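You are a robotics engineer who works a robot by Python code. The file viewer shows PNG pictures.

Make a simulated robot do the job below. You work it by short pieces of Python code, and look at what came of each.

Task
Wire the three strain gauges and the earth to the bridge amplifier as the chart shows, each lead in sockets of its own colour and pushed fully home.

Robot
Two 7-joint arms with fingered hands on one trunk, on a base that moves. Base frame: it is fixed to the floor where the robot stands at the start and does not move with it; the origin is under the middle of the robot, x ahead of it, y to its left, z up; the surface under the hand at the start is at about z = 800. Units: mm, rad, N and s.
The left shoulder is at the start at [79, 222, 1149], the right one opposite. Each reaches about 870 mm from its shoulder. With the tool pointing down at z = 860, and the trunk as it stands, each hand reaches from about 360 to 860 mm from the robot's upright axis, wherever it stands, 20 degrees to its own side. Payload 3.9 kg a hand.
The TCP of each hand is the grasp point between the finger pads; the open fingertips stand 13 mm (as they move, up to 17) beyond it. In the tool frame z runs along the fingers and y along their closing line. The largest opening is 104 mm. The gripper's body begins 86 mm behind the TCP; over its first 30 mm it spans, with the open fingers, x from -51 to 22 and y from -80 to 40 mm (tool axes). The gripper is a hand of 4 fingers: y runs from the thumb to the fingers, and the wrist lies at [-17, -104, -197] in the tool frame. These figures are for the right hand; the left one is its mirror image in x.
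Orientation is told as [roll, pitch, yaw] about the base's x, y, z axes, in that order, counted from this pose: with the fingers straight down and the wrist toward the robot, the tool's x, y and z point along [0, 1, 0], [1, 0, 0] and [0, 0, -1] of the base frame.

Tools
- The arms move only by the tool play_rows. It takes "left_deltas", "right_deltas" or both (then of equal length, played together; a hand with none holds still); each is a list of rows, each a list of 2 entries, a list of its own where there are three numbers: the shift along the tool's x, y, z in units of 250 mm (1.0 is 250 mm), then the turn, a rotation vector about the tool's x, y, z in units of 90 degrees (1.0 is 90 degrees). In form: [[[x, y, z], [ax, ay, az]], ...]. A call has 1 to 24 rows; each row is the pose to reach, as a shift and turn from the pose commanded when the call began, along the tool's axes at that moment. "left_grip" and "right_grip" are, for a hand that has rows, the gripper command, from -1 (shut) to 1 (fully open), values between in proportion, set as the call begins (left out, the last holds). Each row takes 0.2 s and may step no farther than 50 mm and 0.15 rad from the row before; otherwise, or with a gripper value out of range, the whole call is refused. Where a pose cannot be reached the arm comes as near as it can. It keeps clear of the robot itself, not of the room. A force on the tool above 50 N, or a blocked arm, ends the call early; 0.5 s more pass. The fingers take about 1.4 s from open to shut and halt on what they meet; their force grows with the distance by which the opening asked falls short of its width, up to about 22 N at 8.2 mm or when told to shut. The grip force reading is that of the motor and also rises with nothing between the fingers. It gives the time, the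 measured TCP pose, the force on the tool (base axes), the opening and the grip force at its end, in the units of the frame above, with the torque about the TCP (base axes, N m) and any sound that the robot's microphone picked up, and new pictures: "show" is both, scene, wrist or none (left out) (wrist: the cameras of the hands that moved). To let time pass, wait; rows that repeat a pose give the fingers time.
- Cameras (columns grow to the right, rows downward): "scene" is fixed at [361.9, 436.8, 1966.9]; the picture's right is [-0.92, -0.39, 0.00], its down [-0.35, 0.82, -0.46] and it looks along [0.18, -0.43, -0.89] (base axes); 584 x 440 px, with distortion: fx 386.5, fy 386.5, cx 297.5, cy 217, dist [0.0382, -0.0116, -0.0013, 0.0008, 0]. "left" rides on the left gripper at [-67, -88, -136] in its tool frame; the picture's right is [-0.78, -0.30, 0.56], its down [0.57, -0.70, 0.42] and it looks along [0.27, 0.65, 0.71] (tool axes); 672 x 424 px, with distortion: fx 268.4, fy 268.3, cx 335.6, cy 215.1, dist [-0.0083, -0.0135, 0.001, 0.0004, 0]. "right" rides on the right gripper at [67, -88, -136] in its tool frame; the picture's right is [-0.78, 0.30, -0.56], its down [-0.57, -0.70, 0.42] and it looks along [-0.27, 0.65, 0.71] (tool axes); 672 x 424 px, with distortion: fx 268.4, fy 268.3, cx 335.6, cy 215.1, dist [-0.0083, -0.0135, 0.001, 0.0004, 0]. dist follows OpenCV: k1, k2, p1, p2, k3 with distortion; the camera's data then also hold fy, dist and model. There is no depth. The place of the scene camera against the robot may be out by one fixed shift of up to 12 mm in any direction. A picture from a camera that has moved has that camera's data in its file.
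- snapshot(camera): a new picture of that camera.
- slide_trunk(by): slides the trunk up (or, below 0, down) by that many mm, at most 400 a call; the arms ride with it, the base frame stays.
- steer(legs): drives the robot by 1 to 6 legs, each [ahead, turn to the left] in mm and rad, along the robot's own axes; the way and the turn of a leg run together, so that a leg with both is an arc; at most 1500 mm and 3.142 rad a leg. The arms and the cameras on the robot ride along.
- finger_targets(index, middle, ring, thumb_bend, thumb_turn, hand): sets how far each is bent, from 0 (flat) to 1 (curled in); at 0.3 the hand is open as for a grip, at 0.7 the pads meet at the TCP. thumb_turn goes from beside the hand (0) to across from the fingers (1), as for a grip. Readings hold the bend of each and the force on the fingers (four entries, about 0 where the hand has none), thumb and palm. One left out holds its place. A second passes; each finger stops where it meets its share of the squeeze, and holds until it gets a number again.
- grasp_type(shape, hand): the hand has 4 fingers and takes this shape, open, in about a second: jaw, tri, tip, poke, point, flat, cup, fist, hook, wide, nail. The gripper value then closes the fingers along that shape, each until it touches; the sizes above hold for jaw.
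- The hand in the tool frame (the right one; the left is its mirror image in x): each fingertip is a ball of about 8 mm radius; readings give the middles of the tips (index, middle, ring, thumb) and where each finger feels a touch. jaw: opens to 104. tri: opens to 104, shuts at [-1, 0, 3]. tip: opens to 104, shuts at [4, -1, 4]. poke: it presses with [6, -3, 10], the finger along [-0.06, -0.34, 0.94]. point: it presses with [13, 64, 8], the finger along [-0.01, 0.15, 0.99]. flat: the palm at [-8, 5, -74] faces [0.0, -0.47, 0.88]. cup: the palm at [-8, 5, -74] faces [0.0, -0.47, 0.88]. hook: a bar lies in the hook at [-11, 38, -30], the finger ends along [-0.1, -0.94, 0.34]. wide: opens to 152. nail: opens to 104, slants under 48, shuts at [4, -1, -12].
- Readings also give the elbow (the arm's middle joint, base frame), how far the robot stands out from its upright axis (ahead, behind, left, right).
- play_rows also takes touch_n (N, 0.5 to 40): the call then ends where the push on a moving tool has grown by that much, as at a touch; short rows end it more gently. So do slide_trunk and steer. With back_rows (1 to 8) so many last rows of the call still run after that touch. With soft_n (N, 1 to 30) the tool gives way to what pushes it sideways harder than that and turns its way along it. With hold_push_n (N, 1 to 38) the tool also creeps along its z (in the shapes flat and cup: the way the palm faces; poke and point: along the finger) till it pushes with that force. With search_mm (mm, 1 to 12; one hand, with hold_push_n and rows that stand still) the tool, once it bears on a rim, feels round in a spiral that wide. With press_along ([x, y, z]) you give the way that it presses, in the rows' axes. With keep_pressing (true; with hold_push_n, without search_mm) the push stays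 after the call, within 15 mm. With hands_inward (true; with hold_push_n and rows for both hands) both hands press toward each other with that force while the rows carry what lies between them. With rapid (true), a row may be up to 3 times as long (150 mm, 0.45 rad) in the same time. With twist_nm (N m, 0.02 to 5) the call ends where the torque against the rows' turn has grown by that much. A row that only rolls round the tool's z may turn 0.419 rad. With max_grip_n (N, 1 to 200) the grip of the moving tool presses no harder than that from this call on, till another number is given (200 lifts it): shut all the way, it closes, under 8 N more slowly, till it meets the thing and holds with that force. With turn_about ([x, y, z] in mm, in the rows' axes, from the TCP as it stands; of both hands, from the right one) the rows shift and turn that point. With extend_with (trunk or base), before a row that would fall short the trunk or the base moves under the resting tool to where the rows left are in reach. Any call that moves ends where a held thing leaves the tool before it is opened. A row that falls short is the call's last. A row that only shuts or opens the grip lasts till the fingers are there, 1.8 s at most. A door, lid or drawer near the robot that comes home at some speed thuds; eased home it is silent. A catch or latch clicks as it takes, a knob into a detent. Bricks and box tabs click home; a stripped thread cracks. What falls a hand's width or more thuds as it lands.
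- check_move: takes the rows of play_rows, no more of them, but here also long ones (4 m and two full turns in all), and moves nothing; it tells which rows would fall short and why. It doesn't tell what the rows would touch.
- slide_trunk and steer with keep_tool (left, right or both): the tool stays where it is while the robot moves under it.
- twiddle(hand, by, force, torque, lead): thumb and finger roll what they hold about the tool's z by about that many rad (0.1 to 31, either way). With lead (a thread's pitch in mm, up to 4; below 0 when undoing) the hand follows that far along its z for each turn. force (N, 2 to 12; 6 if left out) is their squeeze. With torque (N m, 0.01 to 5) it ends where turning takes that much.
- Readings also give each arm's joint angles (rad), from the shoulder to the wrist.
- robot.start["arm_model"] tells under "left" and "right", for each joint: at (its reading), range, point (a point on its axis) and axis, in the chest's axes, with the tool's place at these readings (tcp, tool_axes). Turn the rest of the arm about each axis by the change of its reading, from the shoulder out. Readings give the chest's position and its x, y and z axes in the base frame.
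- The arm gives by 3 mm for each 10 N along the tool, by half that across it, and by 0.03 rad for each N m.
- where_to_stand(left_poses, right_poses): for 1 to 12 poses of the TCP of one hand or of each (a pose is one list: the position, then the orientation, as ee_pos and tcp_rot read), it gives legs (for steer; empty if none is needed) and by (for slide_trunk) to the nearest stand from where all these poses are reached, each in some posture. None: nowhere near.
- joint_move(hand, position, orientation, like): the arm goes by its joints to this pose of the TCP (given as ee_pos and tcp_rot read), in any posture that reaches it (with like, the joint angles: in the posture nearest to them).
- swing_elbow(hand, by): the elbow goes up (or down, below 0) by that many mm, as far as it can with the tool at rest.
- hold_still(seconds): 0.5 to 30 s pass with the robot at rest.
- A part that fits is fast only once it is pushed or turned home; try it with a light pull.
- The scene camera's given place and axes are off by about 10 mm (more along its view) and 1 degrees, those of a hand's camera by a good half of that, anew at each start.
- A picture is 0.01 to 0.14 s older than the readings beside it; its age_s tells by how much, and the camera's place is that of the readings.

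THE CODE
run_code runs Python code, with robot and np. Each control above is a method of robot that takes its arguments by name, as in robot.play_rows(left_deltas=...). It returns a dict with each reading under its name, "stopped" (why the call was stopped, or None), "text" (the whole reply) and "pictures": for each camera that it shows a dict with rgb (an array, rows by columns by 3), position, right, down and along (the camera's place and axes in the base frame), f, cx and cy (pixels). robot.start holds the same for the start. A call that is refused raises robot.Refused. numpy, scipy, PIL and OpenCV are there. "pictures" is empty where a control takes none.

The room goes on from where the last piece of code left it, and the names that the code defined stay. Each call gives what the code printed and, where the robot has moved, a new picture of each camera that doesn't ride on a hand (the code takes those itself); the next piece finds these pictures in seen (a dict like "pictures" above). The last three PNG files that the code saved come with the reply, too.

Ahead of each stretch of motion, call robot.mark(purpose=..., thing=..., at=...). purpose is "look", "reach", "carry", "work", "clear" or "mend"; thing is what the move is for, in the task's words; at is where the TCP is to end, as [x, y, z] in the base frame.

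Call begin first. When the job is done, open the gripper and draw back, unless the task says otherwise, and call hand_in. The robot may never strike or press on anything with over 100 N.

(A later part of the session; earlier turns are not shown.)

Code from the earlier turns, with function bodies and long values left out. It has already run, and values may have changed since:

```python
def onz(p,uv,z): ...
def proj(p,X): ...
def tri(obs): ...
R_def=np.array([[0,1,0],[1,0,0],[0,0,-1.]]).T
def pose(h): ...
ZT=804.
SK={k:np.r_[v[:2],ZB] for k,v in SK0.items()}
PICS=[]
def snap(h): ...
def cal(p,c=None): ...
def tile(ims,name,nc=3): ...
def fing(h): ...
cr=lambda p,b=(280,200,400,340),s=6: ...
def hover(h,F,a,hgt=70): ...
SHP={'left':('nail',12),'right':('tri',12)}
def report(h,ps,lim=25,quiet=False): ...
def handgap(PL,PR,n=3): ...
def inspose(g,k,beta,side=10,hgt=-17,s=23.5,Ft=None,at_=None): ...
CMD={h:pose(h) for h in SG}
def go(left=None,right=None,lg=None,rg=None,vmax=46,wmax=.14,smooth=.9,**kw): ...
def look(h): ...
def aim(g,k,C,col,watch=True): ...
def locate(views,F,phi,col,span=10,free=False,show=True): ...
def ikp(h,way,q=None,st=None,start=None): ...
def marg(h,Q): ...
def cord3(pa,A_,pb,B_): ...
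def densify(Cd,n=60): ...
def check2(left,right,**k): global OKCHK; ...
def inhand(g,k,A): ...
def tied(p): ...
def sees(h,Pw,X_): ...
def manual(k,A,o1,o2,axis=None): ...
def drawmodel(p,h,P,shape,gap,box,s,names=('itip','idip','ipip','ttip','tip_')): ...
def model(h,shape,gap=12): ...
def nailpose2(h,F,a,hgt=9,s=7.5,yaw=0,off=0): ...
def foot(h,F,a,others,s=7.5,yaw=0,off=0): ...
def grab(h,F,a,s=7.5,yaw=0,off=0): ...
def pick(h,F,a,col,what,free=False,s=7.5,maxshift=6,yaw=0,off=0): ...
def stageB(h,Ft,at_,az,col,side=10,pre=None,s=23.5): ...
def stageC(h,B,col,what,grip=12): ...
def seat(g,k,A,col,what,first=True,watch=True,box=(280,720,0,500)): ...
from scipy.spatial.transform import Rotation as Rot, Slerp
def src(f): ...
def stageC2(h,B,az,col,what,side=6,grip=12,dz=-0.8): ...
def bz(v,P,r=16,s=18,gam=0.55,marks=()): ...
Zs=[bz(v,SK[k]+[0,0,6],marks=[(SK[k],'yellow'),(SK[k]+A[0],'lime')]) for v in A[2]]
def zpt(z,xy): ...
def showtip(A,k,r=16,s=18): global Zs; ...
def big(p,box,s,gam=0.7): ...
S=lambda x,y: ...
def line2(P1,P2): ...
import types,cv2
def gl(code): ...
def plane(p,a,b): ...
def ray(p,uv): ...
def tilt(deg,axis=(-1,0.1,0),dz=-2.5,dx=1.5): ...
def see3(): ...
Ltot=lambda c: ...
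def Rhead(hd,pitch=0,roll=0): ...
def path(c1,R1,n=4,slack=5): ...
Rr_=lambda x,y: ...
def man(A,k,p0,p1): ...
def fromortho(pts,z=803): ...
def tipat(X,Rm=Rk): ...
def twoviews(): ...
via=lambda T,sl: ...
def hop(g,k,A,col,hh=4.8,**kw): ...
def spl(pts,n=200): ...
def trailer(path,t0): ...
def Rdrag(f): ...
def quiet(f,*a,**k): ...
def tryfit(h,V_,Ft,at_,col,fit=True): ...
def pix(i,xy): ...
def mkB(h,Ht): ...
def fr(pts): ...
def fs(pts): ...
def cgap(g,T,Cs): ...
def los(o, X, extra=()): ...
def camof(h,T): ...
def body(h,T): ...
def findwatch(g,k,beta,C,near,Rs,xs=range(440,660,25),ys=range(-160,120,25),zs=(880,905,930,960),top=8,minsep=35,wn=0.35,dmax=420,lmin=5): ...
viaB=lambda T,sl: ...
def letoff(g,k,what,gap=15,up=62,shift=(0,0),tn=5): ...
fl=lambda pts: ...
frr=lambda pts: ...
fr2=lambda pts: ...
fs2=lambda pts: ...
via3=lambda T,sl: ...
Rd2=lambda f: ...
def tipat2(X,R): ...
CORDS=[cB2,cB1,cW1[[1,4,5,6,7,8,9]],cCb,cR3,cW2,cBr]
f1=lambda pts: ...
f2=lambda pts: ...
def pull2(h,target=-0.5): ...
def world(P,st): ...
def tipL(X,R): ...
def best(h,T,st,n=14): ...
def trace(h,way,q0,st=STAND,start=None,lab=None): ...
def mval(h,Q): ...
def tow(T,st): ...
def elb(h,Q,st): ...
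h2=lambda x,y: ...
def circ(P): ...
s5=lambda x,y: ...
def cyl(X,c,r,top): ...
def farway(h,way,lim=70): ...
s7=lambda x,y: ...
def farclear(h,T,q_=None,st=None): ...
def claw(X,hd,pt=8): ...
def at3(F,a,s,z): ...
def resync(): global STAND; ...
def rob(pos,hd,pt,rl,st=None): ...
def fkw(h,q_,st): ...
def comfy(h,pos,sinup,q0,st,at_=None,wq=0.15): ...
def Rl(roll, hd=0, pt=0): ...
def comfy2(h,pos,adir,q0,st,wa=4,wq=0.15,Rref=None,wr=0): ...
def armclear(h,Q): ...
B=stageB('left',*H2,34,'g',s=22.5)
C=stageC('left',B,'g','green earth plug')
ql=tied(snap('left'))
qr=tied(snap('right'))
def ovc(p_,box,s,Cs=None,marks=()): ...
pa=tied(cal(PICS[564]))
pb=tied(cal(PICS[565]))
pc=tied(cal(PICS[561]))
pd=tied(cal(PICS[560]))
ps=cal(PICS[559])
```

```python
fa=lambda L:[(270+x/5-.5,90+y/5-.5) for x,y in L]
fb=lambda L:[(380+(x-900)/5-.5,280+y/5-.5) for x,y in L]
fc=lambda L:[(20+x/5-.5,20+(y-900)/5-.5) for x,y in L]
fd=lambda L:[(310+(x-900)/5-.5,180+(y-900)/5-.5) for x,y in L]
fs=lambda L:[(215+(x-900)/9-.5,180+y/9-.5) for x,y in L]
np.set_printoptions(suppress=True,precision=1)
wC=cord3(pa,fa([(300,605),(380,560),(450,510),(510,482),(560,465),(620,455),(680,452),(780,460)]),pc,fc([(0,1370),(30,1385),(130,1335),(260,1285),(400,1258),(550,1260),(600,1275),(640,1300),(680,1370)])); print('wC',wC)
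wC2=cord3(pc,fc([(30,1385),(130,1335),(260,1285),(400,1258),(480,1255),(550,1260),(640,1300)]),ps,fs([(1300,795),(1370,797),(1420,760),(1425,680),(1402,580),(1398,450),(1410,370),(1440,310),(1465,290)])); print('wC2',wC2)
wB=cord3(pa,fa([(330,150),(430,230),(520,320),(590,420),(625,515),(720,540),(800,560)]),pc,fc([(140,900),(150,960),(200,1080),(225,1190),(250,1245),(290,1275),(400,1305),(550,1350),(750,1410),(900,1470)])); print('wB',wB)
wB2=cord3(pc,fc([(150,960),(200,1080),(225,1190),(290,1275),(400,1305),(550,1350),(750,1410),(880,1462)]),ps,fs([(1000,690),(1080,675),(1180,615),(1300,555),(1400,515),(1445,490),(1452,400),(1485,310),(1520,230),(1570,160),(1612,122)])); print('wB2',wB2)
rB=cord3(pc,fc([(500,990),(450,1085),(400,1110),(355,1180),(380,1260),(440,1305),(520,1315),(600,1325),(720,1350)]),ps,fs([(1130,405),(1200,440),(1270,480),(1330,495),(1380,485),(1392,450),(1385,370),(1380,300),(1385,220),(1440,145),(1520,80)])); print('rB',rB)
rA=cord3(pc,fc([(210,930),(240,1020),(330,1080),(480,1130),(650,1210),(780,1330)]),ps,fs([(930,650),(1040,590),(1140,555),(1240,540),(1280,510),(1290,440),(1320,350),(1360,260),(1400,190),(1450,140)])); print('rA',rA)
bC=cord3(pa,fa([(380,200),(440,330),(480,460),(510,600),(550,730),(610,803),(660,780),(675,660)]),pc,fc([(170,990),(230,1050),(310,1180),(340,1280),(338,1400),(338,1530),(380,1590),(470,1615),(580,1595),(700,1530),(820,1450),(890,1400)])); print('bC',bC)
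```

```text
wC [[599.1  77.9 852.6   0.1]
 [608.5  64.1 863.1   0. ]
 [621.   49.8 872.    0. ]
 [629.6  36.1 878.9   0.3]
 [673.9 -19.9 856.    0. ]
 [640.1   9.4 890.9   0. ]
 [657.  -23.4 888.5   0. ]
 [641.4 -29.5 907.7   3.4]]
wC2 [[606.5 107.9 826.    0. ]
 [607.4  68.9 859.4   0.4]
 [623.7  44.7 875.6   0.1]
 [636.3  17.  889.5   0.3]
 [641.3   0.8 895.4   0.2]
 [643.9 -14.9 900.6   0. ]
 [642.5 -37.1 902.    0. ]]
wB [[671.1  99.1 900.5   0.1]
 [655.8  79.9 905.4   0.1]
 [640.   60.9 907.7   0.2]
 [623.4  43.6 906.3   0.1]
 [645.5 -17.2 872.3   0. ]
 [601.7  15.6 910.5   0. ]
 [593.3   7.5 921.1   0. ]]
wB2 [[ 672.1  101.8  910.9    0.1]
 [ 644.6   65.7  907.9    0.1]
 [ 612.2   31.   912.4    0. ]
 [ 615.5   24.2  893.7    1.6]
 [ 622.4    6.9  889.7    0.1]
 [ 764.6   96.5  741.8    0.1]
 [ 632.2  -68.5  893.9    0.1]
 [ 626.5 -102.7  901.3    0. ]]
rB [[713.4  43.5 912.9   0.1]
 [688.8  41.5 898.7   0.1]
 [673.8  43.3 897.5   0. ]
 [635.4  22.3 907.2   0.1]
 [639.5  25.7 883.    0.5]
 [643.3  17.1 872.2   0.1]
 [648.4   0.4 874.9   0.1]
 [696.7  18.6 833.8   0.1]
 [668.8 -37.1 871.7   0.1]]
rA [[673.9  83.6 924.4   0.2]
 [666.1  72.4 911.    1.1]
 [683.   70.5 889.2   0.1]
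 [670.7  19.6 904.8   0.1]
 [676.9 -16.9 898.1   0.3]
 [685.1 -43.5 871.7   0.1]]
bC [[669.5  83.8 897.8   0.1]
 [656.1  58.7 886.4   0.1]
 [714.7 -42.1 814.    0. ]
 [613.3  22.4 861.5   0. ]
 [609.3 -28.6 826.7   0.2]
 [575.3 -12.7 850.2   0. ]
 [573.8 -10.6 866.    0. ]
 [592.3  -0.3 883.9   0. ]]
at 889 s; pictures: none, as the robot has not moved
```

```python
CORDS=[CORDS[0],CORDS[1],
 [(708,106,912),(690,120,900),(640,112,865),(606,98,846),(599,78,853),(608,66,861),(622,47,874),(630,35,880),(637,15,890),(641,1,895),(644,-15,901),(642.5,-37,902),(638,-48,890)],
 [(681,106,890),(676,95,901),(669,84,898),(656,59,886),(635,40,873),(613,22,861),(590,2,852),(575,-13,850),(585,-38,848),(625,-58,852),(670,-74,872),(705,-78,902),(718,-72,890)],
 [(713,43,913),(689,42,899),(674,43,897),(650,38,892),(640,26,883),(643,17,872),(648,0,875),(660,-20,872),(669,-37,872),(668,-80,888),(663,-113,898),(656,-135,899)],
 [(733,135,890),(727,140,912),(705,130,915),(672,101,905),(656,80,905),(641,62,908),(624,43,906),(615,25,895),(622,7,890),(628,-30,890),(632,-68,894),(626,-103,901),(615,-130,890)],
 [(785,165,890),(740,140,925),(690,100,925),(668,72,911),(668,45,906),(671,20,905),(677,-17,898),(680,-50,900),(672,-90,903)]]
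tile([ovc(pa,(270,90,450,270),5),ovc(pb,(380,280,560,424),5),ovc(pc,(20,20,200,200),5),ovc(ps,(215,180,315,280),9)],'o.png',2)
SHP['right']=('tri',8)
allc=np.vstack([densify(np.array(c,float)[:,:3]) for c in CORDS])
def cordlos(o,X_):
    v=X_-o; t=np.clip((allc-o)@v/(v@v),0,1); return round(float(np.linalg.norm(allc-o-t[:,None]*v,axis=1).min()),1)
for beta in (0,10,20,30,40):
    T=inspose('right','Eg',beta,hgt=5,Ft=C[0],at_=C[1]); o=camof('right',T)
    print(beta,o.round(0),'los',cordlos(o,SK['Eg']),cordlos(o,SK['Eg']+[0,0,6]),cgap('right',(T[0]+[12,-3,0],T[1]),CORDS[2:]))
    Tl=inspose('right','Eg',beta,hgt=-17,Ft=C[0],at_=C[1]); print('     ',cgap('right',Tl,CORDS[2:])); report('right',[Tl])
```

```text
0 [ 567.   85. 1018.] los 6.0 5.3 [(-2.2, 'tip_'), (35.6, 'tn1'), (-0.6, 'tn'), (14.0, 'tip_'), (-4.3, 'mdip')]
      [(-5.6, 'rdip'), (22.5, 'tip_'), (-2.8, 'mtip'), (-2.3, 'tip_'), (-5.6, 'ipip')]
right 1 rows {'boxes': (9.4, 'tn2', 0), 'plug1r': (24.5, 'rpip', 0), 'plug1w': (15.9, 'rdip', 0)}
10 [ 552.   69. 1018.] los 4.1 6.0 [(-3.5, 'tip_'), (36.5, 'tn1'), (-0.7, 'tn1'), (13.2, 'tip_'), (-4.1, 'mdip')]
      [(-7.2, 'rdip'), (24.7, 'tip_'), (-2.6, 'mtip'), (-3.2, 'tip_'), (-6.6, 'ipip')]
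right 1 rows {'boxes': (9.4, 'tn2', 0), 'plug1r': (23.4, 'rpip', 0), 'plug1w': (15.8, 'rdip', 0)}
20 [ 541.   51. 1018.] los 1.0 2.6 [(-4.7, 'tip_'), (37.8, 'tn1'), (-0.4, 'tn1'), (12.7, 'tip_'), (-4.1, 'idip')]
      [(-3.4, 'rdip'), (26.6, 'ttip'), (-1.9, 'mtip'), (-4.0, 'tip_'), (-7.8, 'ipip')]
right 1 rows {'boxes': (9.4, 'tn2', 0), 'plug1r': (24.1, 'rpip', 0), 'plug1w': (17.1, 'rdip', 0)}
30 [ 533.   31. 1018.] los 3.6 2.3 [(-5.8, 'tip_'), (39.5, 'tn1'), (0.2, 'tn1'), (12.6, 'tip_'), (-5.3, 'idip')]
      [(1.8, 'rdip'), (28.2, 'ttip'), (-0.6, 'mtip'), (-3.4, 'tip_'), (-8.4, 'ipip')]
right 1 rows {'boxes': (9.4, 'tn2', 0), 'plug1w': (19.6, 'rdip', 0)}
40 [ 529.   10. 1018.] los 4.4 2.8 [(-6.5, 'tip_'), (40.1, 'itip'), (1.6, 'tn1'), (13.1, 'tip_'), (-7.8, 'idip')]
      [(3.3, 'tip_'), (28.2, 'itip'), (0.9, 'mtip'), (-3.7, 'tip_'), (-7.0, 'ipip')]
right 1 rows {'boxes': (9.4, 'tn2', 0), 'plug1w': (21.1, 'tip_', 0)}
at 889 s; pictures: o.png
```

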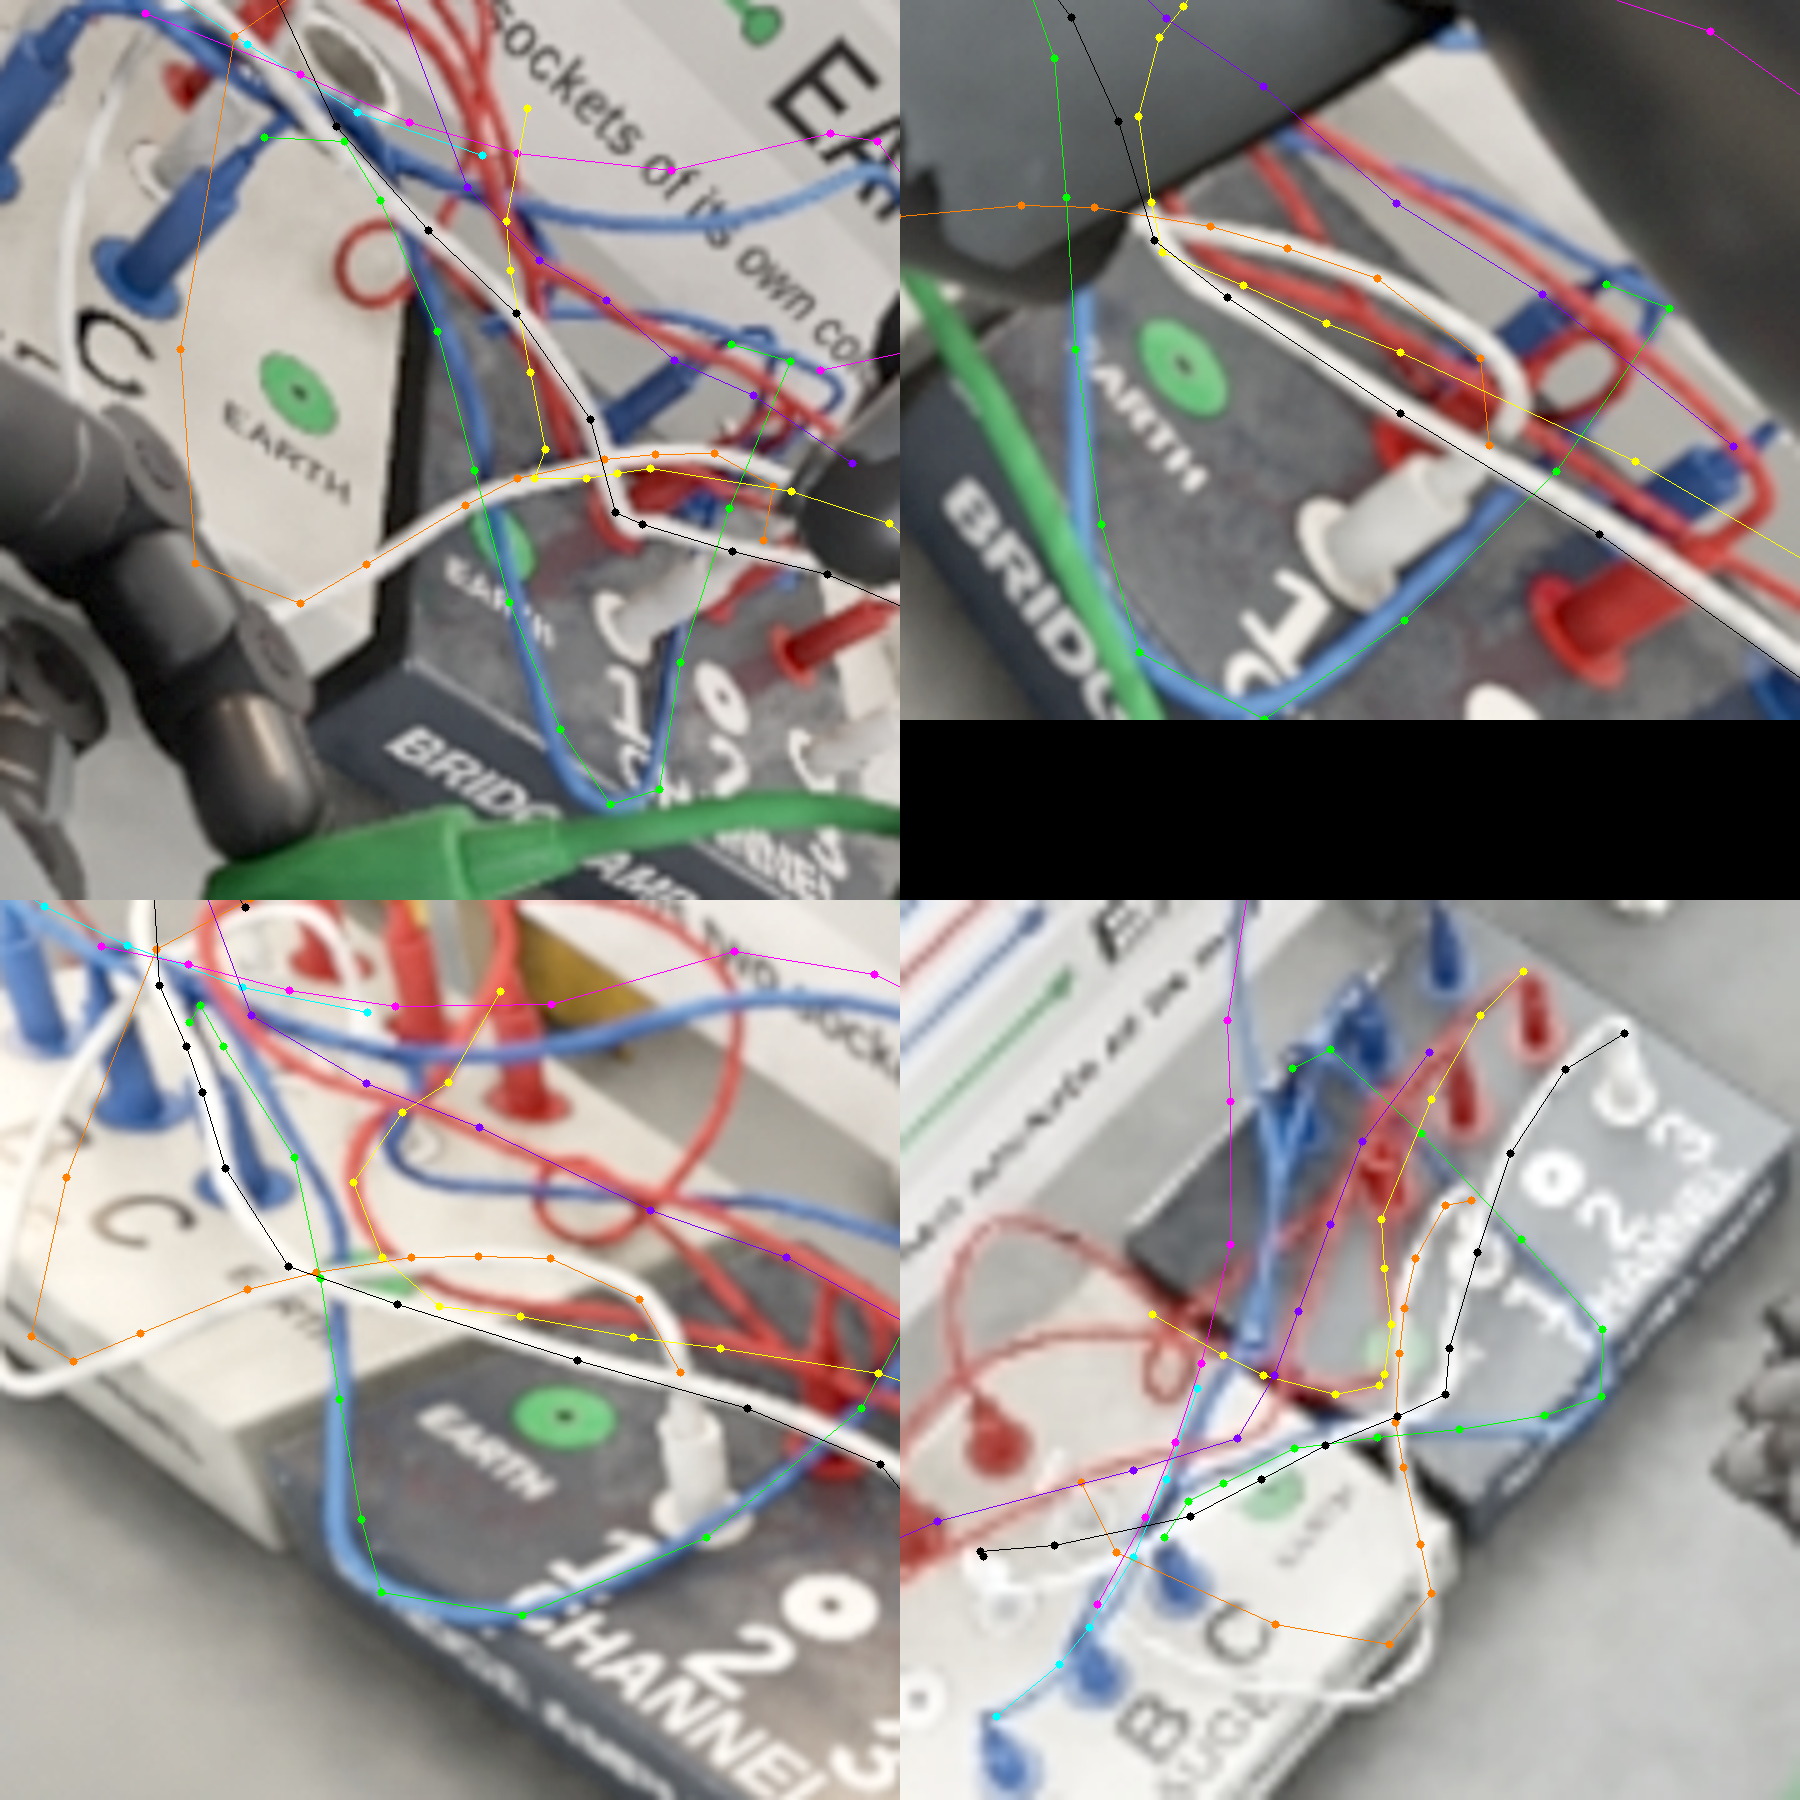

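```python
SHP['left']=('nail',24)
print(pose('left')[0], np.round(Rot.from_matrix(pose('left')[1]@R_def.T).as_euler('yxz',degrees=True)))
Ws=findwatch('right','Eg',20,C,np.array([480,150,880.]),[(hd,pt,rl) for hd in (-10,10,30) for pt in (0,-20,-40) for rl in (0,-30,-60)],xs=range(440,600,30),ys=range(40,260,30),zs=(870,900,930),top=14,minsep=30,wn=0.5)
for W_ in Ws:
    o=camof('left',W_); print(o.round(0),cordlos(o,SK['Eg']),cordlos(o,SK['Eg']+[0,0,6]))
```

```text
[506.4 165.  903.9] [ 42. -67.  41.]
[500. 100. 870.] (30, -40, 0) dist 263 sep 34 los 16.6 gap 49
[470. 100. 870.] (30, -20, 0) dist 287 sep 31 los 18.2 gap 56
[470. 100. 870.] (30, -40, 0) dist 292 sep 33 los 13.3 gap 69
[470.  70. 870.] (30, -20, 0) dist 291 sep 37 los 18.1 gap 48
[500.  70. 870.] (30, -40, -30) dist 288 sep 34 los 20.1 gap 60
[470. 100. 900.] (30, -40, 0) dist 301 sep 33 los 20.0 gap 52
[470.  70. 870.] (30, -40, 0) dist 297 sep 39 los 15.5 gap 60
[500.  40. 870.] (30, -40, -30) dist 292 sep 40 los 20.0 gap 52
[470.  40. 870.] (30, -20, 0) dist 297 sep 44 los 18.1 gap 50
[470.  40. 870.] (30, -40, 0) dist 304 sep 45 los 14.9 gap 60
[440. 100. 870.] (30, -20, 0) dist 315 sep 30 los 19.0 gap 80
[440. 100. 870.] (30, -40, 0) dist 321 sep 32 los 10.8 gap 89
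[470.  70. 870.] (30, -40, -30) dist 316 sep 33 los 18.0 gap 78
[500.  40. 870.] (10, -40, 0) dist 304 sep 36 los 14.5 gap 47
[399. -35. 918.] 14.0 17.9
[392. -23. 968.] 20.4 22.2
[369. -35. 918.] 11.9 15.9
[392. -53. 968.] 24.2 22.3
[383. -37. 945.] 18.2 22.0
[369. -35. 948.] 17.5 21.3
[369. -65. 918.] 13.3 17.6
[383. -67. 945.] 20.5 23.1
[392. -83. 968.] 26.1 22.4
[369. -95. 918.] 13.0 17.4
[362. -23. 968.] 18.5 21.8
[339. -35. 918.] 10.2 14.3
[353. -37. 945.] 16.0 20.0
[359. -53. 918.] 12.6 16.8
at 889 s; pictures: none, as the robot has not moved
```

```python
FB,aB,ims=locate([qr],(471,167),85,'g',span=10)
for hgt in (66,50):
  Hh=hover('left',FB,aB,hgt); o=camof('left',Hh); print(Hh[0].round(0),o.round(0),sees('left',Hh,SK['Eg']),sees('left',Hh,SK['Eg']+[0,0,20]),cordlos(o,SK['Eg']),cordlos(o,SK['Eg']+[0,0,6]))
  for beta in (0,10,20):
    T=inspose('right','Eg',beta,hgt=5,Ft=C[0],at_=C[1]); og=camof('right',T); u1=(SK['Eg']-o)/np.linalg.norm(SK['Eg']-o); u2=(SK['Eg']-og)/np.linalg.norm(SK['Eg']-og)
    print('  ',beta,'angle',round(np.rad2deg(np.arccos(u1@u2))),'los',los(o,SK['Eg'],[body('right',T)]),los(o,SK['Eg']+[0,0,7],[body('right',T)]),handgap(Hh,inspose('right','Eg',beta,hgt=-17,Ft=C[0],at_=C[1]),1))
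tile(ims,'o.png')
```

```text
plug [479.9 166.6 805.2] phi 96.7 tilt -0.0 q 0.73
[462. 173. 853.] [399.  82. 989.] False False 11.5 15.6
   0 angle 33 los 11.76556616212947 16.646535285420633 [(77.8, 'cam', 'wrist')]
   10 angle 29 los 11.76556616212947 16.665668475717165 [(89.8, 'cam', 'wrist')]
   20 angle 27 los 11.76556616212947 16.200724460678224 [(100.3, 'cam', 'cam')]
[462. 173. 837.] [399.  82. 973.] False False 9.4 13.5
   0 angle 35 los 9.350446833339005 14.979934851792137 [(85.1, 'cam', 'wrist')]
   10 angle 32 los 9.350446833339005 14.979934851792137 [(96.6, 'cam', 'wrist')]
   20 angle 30 los 9.350446833339005 14.979934851792137 [(102.0, 'cam', 'cam')]
at 889 s; pictures: o.png
```

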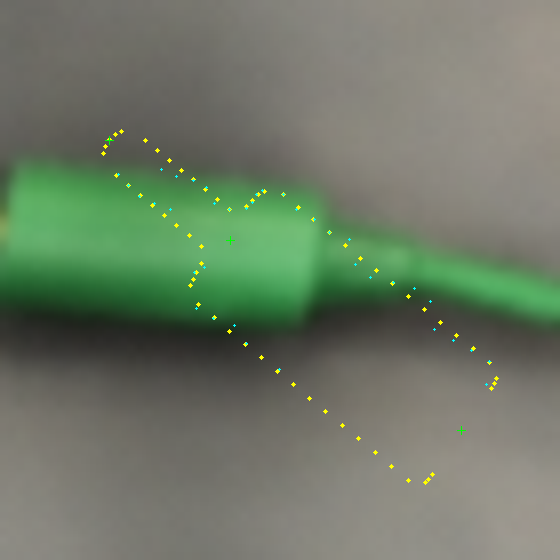

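```python
f_=onz(qr,(214,357),ZT+6); r_=onz(qr,(253,359),ZT+6); ph=np.rad2deg(np.arctan2(*(f_-r_)[1::-1])); print(f_,r_,ph)
FB,aB,ims=locate([qr],f_,ph,'g',span=6); tile(ims,'o.png')
def pixof(h,Pw,X_):
    cam=dict(cal(PICS[1 if h=='left' else 2]));p0,R0_=cam['tcp'];Rr=Pw[1]@R0_.T
    cam['position']=Pw[0]+Rr@(cam['position']-p0)
    for kk in ('right','down','along'): cam[kk]=Rr@cam[kk]
    return proj(cam,X_).round(0)
for hd,pt,rl in ((0,0,0),(10,0,0),(20,0,0),(10,-20,0),(20,-20,0),(10,-20,-30),(20,-30,-30),(30,-40,-60)):
    for pos in ((465,175,870),(490,150,875),(520,160,890)):
        Pw=(np.array(pos,float),Rhead(hd,pt,rl)); o=camof('left',Pw); v=SK['Eg']-o
        print((hd,pt,rl),pos,pixof('left',Pw,SK['Eg']),sees('left',Pw,SK['Eg']),'d',round(np.linalg.norm(v)),'hd',round(np.rad2deg(np.arctan2(v[1],v[0]))),'el',round(np.rad2deg(np.arcsin(-v[2]/np.linalg.norm(v)))),cordlos(o,SK['Eg']),cordlos(o,SK['Eg']+[0,0,6]))
```

```text
[464.5 181.6 805.2] [485.2 159.8 805.2] 133.6551036807543
plug [464.4 182.6 805.2] phi 131.2 tilt -0.0 q 0.71
(0, 0, 0) (465, 175, 870) [435.  16.] False d 337 hd -22 el 29 10.8 14.4
(0, 0, 0) (490, 150, 875) [428.  48.] True d 312 hd -19 el 32 14.4 17.8
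(0, 0, 0) (520, 160, 890) [461.  65.] True d 300 hd -24 el 37 16.0 13.3
(10, 0, 0) (465, 175, 870) [487.   0.] False d 322 hd -21 el 30 12.3 15.9
(10, 0, 0) (490, 150, 875) [473.  36.] False d 298 hd -17 el 34 16.2 17.1
(10, 0, 0) (520, 160, 890) [507.  60.] True d 287 hd -22 el 39 15.4 11.8
(20, 0, 0) (465, 175, 870) [549. -11.] False d 306 hd -19 el 32 14.0 17.5
(20, 0, 0) (490, 150, 875) [526.  30.] False d 283 hd -15 el 36 18.3 15.7
(20, 0, 0) (520, 160, 890) [560.  62.] True d 273 hd -20 el 42 13.4 10.0
(10, -20, 0) (465, 175, 870) [509.  57.] True d 338 hd -17 el 21 7.2 11.1
(10, -20, 0) (490, 150, 875) [495.  85.] True d 311 hd -13 el 24 10.6 14.6
(10, -20, 0) (520, 160, 890) [530. 101.] True d 295 hd -17 el 29 12.5 16.5
(20, -20, 0) (465, 175, 870) [566.  39.] False d 318 hd -14 el 23 9.1 13.3
(20, -20, 0) (490, 150, 875) [544.  73.] True d 293 hd -10 el 26 13.1 17.1
(20, -20, 0) (520, 160, 890) [582.  96.] True d 276 hd -14 el 31 15.3 19.0
(10, -20, -30) (465, 175, 870) [505. 164.] True d 373 hd -25 el 23 5.4 9.1
(10, -20, -30) (490, 150, 875) [490. 179.] True d 345 hd -23 el 26 8.0 11.9
(10, -20, -30) (520, 160, 890) [510. 205.] True d 332 hd -27 el 30 9.3 13.6
(20, -30, -30) (465, 175, 870) [575. 197.] True d 354 hd -19 el 20 5.6 9.3
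(20, -30, -30) (490, 150, 875) [552. 212.] True d 327 hd -16 el 23 8.7 12.4
(20, -30, -30) (520, 160, 890) [574. 243.] True d 310 hd -20 el 28 10.2 14.4
(30, -40, -60) (465, 175, 870) [588. 368.] True d 358 hd -19 el 18 3.5 7.7
(30, -40, -60) (490, 150, 875) [558. 367.] True d 330 hd -16 el 20 6.2 10.8
(30, -40, -60) (520, 160, 890) [563. 409.] False d 311 hd -19 el 24 8.1 12.2
at 889 s; pictures: o.png
```

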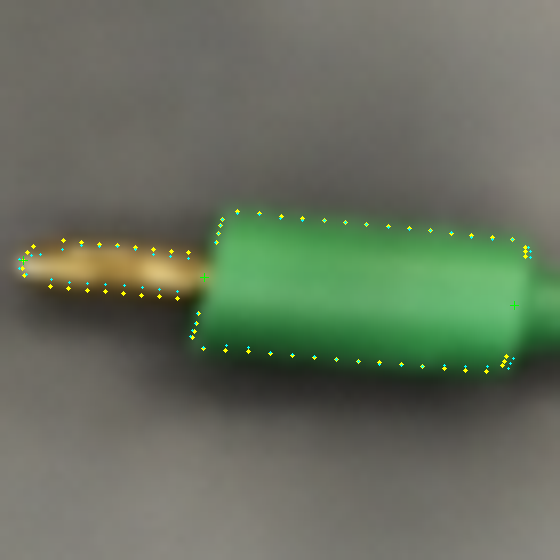

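```python
beta=6; g='right'; k='Eg'
T=inspose(g,k,beta,hgt=45,Ft=C[0],at_=C[1]); T=(T[0]+[6,0,0],T[1])
p,R=CMD[g]; sl=Slerp([0,1],Rot.from_matrix([R,T[1]]))
wr=[(np.array([545,85,965.]),sl(.45).as_matrix()),(np.array([620,15,972.]),sl(.9).as_matrix()),(T[0]+[0,0,18],T[1]),T]
Ww=(np.array([488,150,882.]),Rhead(20,-22,0))
pl,Rl_=CMD['left']; sll=Slerp([0,1],Rot.from_matrix([Rl_,Ww[1]]))
wl=[(pl+[-6,12,4],sll(.15).as_matrix()),(np.array([490,170,895.]),sll(.6).as_matrix()),Ww]
print(T[0],pixof('left',Ww,SK[k]),camof('left',Ww))
PS=check2(wl,wr,vmax=42)
print(min(min(x[0] for x in cgap('right',P_,CORDS)) for P_ in PS['right']))
print(marg('left',ikp('left',wl)),marg('right',ikp('right',wr)))
if OKCHK:
    robot.mark(purpose='carry',thing='green earth plug to the amplifier EARTH socket',at=(inspose(g,k,beta,Ft=C[0],at_=C[1])[0]).tolist())
    go(left=wl,right=wr,vmax=42,smooth=.6); fing('right')
    A=aim(g,k,C,'g'); tile([cr(A[2][0],(0,0,672,424),1),cr(A[2][1],(0,0,672,424),1)],'p.png',2)
```

```text
[655.5  -2.8 931.2] [548.  84.] [386.4  41.7 975.1]
left 12 rows {}
right 12 rows {}
hands (31.8, 'itip', 'itip') 0
['every row is in reach']
14.9
m0.06(j4) |q6|min 1.27 e0 m0.26(j5) |q6|min 0.86 e0
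left t 891.9 stop: None p [487.9, 150.0, 883.9] F [0.1, -0.3, -0.3] T [0.0, 0.0, -0.04] gap 25.0 grip 0.0 ff [0.0, 0.1, 0.0, 0.0, 0.0, 0.0] q [0.065, 0.459, -0.757, 2.283, -0.585, -1.599, 1.117]
   err [-0.1  0.   1.9] [0.  0.1 0.1]
right t 891.9 stop: None p [654.6, -3.4, 930.2] F [0.1, -0.6, 0.7] T [0.01, -0.02, 0.01] gap 1.3 grip 12.5 ff [7.5, 7.9, 0.0, 0.0, 12.1, 0.0] q [1.531, 0.716, -1.37, 1.461, -2.218, 1.229, -1.765]
   err [-0.9 -0.6 -1. ] [-0.1 -0.2  0.1]
right bend [0.69, 0.7, 1.0, 0.68, 1.0] ff [7.5, 7.9, 0.0, 0.0, 12.1, 0.0] tips [7.2, 8.4, 4.3] [-0.2, -11.7, 3.6] touch [[3.4, 5.1, 4.7], [-6.7, 4.2, 2.9], None, [-0.1, -4.6, 2.4]] gap 1.3 F [0.61, -0.02, 1.34]
sockets used [1, 1]
held F [-2.6 -2.6 24.7] a [-0.1 -0.1  1. ] tip [-3.9 -5.  41.5] theta 85.3 side -8.0 grip s 23.8
tip - socket [ 4.  -1.8 44.7] axis [-0. -0. -1.]
at 892 s; pictures: scene, o.png, p.png
```

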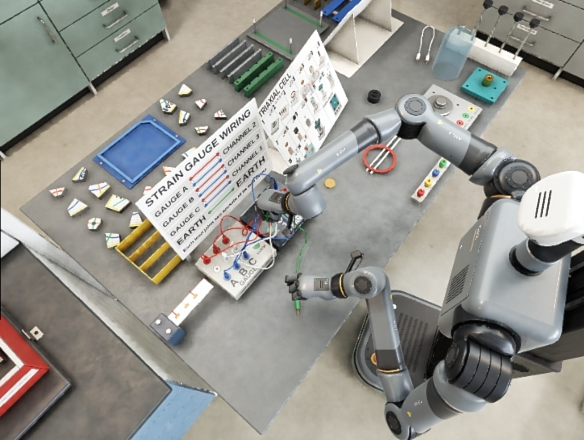

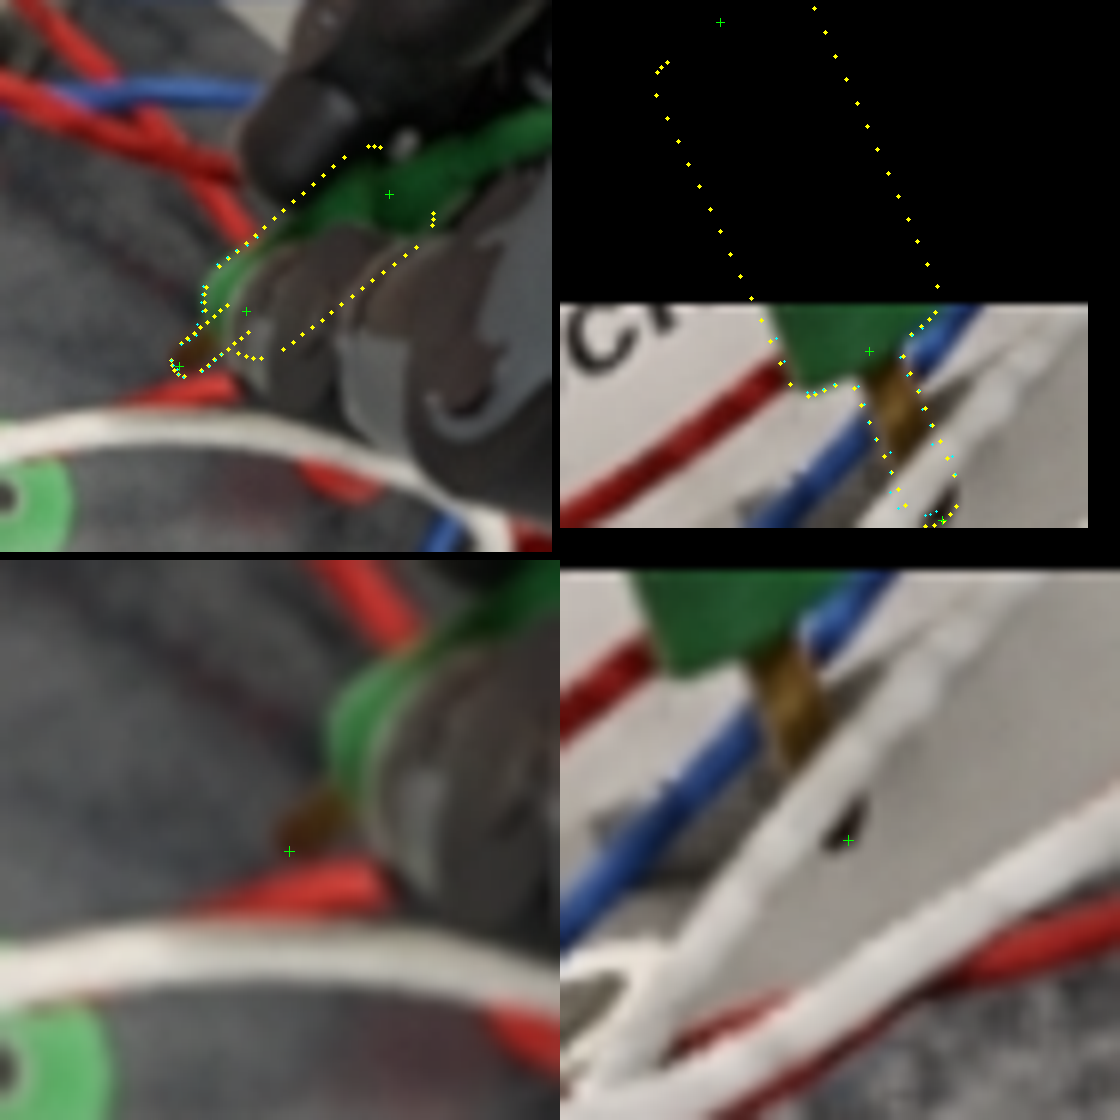

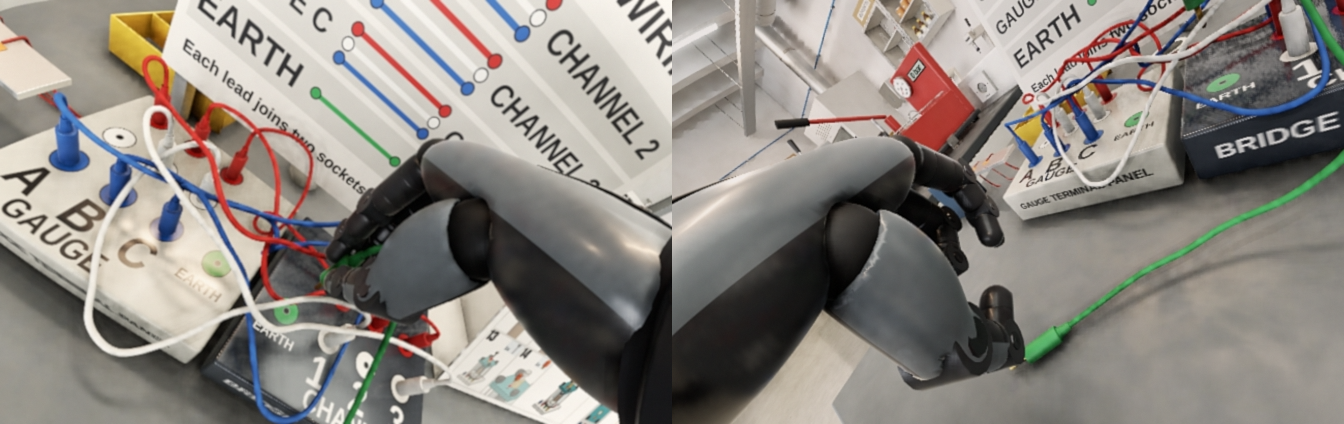

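```python
tip=SK[k]+A[0]
tile([ovc(A[2][0],(240,220,390,350),6,marks=[SK[k]+[9,0,h_] for h_ in (10,20,30,40)]),ovc(A[2][1],(470,0,620,130),6,marks=[SK[k]+[9,0,h_] for h_ in (10,20,30,40)])],'o.png',2)
```

```text
at 892 s; pictures: o.png
```

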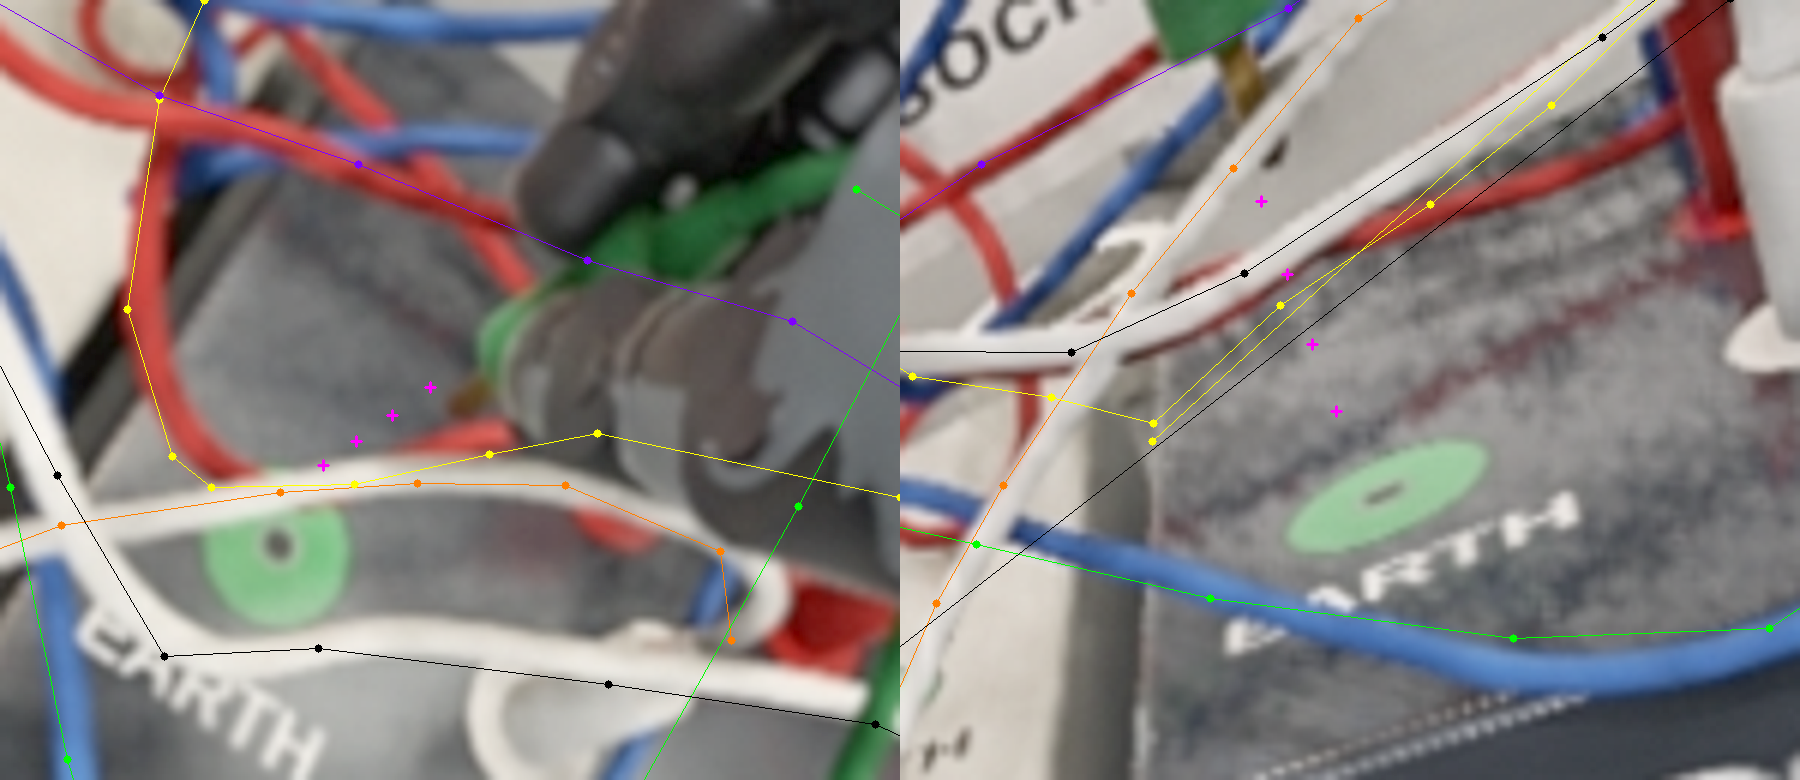

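```python
C_=inhand(g,k,A); d=A[0]; p,R=CMD[g]
way=[(p+np.array(o_)-d,R) for o_ in ((9,0,35),(11,1,24),(11,1,14),(6,0.5,8.5),(0.8,0,6))]
go(right=way,vmax=7,smooth=.4,touch_n=4.5); fing(g)
A=aim(g,k,C_,'g'); showtip(A,k,r=24,s=12)
```

```text
right t 894.2 stop: None p [651.0, -2.0, 894.4] F [0.3, -0.8, 1.0] T [0.02, 0.01, -0.01] gap 1.3 grip 11.7 ff [7.5, 7.9, 0.1, 0.1, 12.0, 0.1] q [1.487, 0.681, -1.407, 1.452, -2.278, 1.192, -1.712]
   err [-1.  -0.8  2.3] [-0.1 -0.1  0. ]
right bend [0.69, 0.7, 1.0, 0.68, 1.0] ff [7.5, 7.9, 0.1, 0.1, 12.0, 0.1] tips [7.2, 8.4, 4.3] [-0.2, -11.7, 3.6] touch [[3.7, 4.3, 3.8], [-6.9, 4.6, 3.5], None, [-0.5, -5.4, 3.1]] gap 1.3 F [0.61, -0.02, 1.34]
sockets used [1, 2]
held F [-1.9 -4.3 25.2] a [-0.1 -0.2  1. ] tip [-3.2 -7.3 41.9] theta 85.6 side -10.3 grip s 24.1
tip - socket [-1.6  0.8  8.3] axis [-0.1 -0.  -1. ]
at 894 s; pictures: scene, o.png, p.png
```

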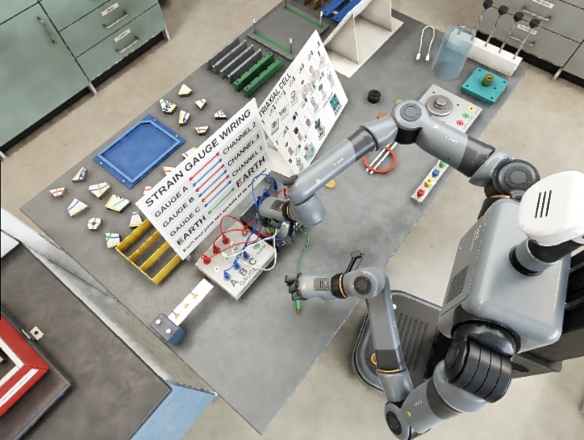

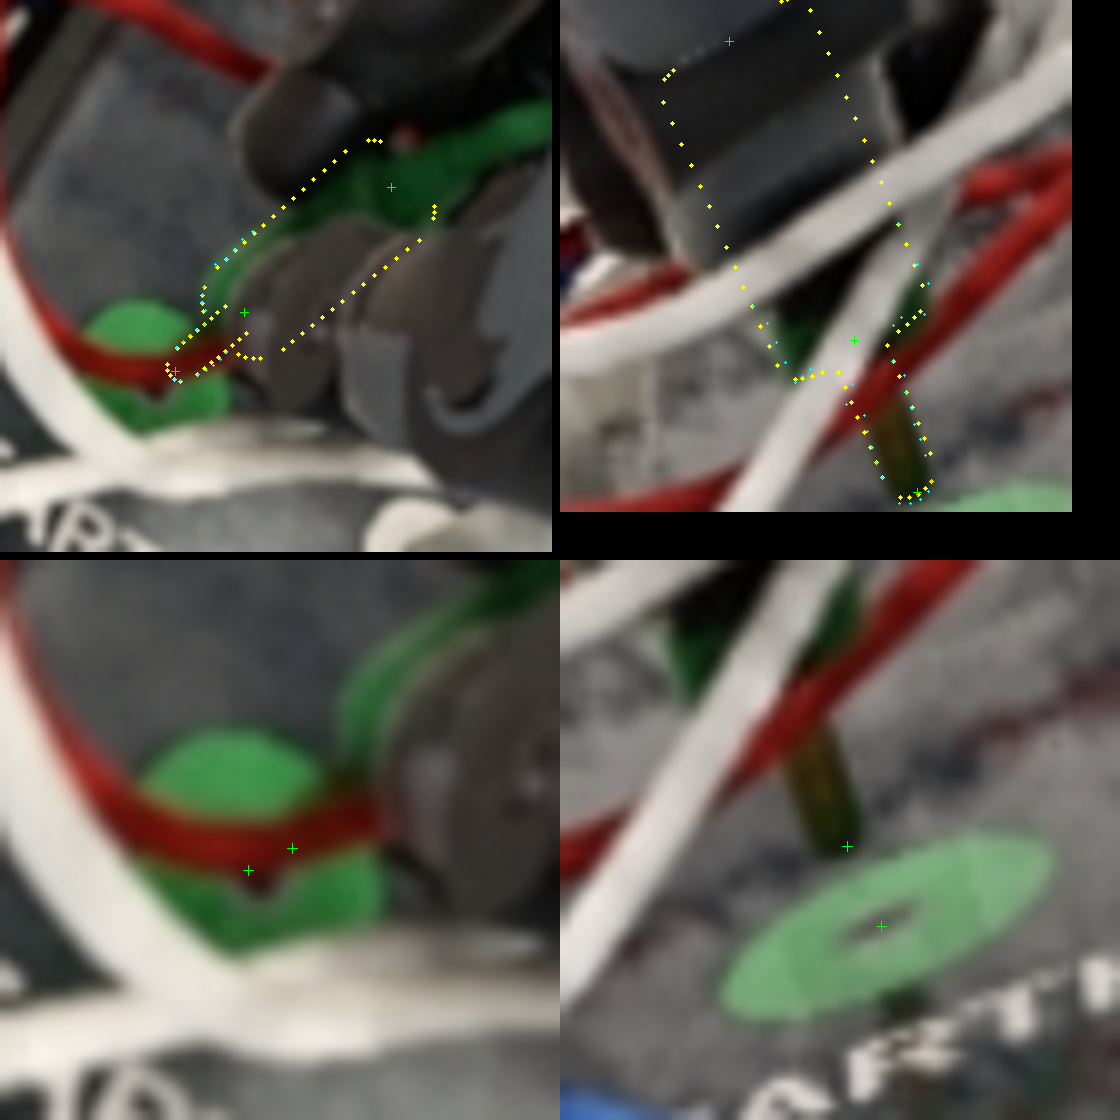

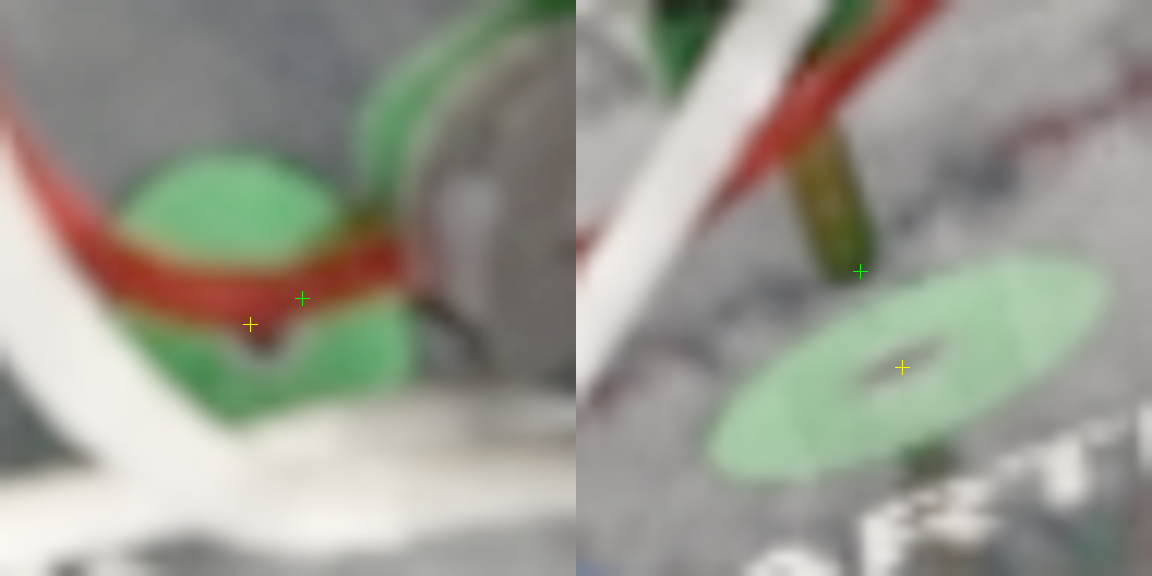

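```python
Vo,Vw=A[2]
p,R=pose(g); tip0=p+R@(C_[0]+17*C_[1]); print('dead-reckoned',tip0-SK[k])
prev=[x for x in PICS if x['cam']=='right'][-2]; 
pv=tied(cal(prev)); tpx=proj(pv,tip); print('tip px before',tpx,'now fit',proj(Vo,SK[k]+A[0]))
hole=zpt(Zs[0],(261,333)); sh=proj(Vo,SK[k])-hole; print('hole shift',sh)
for t0 in (tpx,tpx+[-.7,-.4]):
    Xt,e=tri([(Vo,np.ravel(t0+sh)),(Vw,zpt(Zs[1],(855-576,277)))]); print(Xt-SK[k],e)
rr=cord3(Vo,[zpt(Zs[0],u_)+np.ravel(sh) for u_ in ((120,262),(200,292),(280,292),(350,268),(400,252))],Vw,[zpt(Zs[1],(x-576,y)) for x,y in ((576,262),(660,232),(720,200),(780,135),(860,65),(930,0),(1000,-60))]); print(rr[:,:3]-SK[k],rr[:,3])
```

```text
dead-reckoned [ 0.4 -0.4  8.4]
tip px before [315.5 288.6] now fit [314.7 290.4]
hole shift [-0.9 -0.7]
[0.9 0.6 7. ] [np.float64(0.06830800723047238), np.float64(0.08254731191144733)]
[1.3 0.7 6.7] [np.float64(0.30259381902387006), np.float64(0.3657784609660506)]
[[-10.1  17.4  21.4]
 [-11.   14.7  22.3]
 [ -8.1   8.9  20.2]
 [ -4.9   4.6  19.9]
 [ -2.9   1.5  20.1]] [5.8 0.1 0.1 0.1 0.1]
at 894 s; pictures: none, as the robot has not moved
```

```python
robot.mark(purpose='mend',thing='red cord under the green plug',at=(pose(g)[0]+[13,6,2]).tolist())
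d=np.array([0.9,0.6,7.]); p,R=CMD[g]
way=[(p+np.array(o_)-d,R) for o_ in ((7,3.5,15),(14,6.5,20),(15,7,14),(14,6.5,8))]
go(right=way,vmax=7,smooth=.4,touch_n=4.5); fing(g)
V_=[tied(x) for x in look(g)]
tile([big(V_[0],(260,230,380,340),7),big(V_[1],(490,0,610,110),7)],'o.png',2)
```

```text
right t 895.5 stop: None p [665.1, 4.3, 893.6] F [0.7, -0.9, 0.1] T [0.02, -0.02, -0.02] gap 1.3 grip 11.6 ff [7.7, 7.9, 0.0, 0.0, 12.2, 0.1] q [1.491, 0.639, -1.401, 1.372, -2.267, 1.175, -1.749]
   err [ 0.4 -0.1 -0.3] [-0.  -0.1 -0.1]
right bend [0.69, 0.7, 1.0, 0.68, 1.0] ff [7.7, 7.9, 0.0, 0.0, 12.2, 0.1] tips [7.2, 8.4, 4.3] [-0.2, -11.7, 3.6] touch [[3.5, 5.6, 3.9], [-7.5, 3.6, 3.5], None, [-0.3, -4.7, 3.0]] gap 1.3 F [0.61, -0.02, 1.34]
at 896 s; pictures: scene, o.png
```

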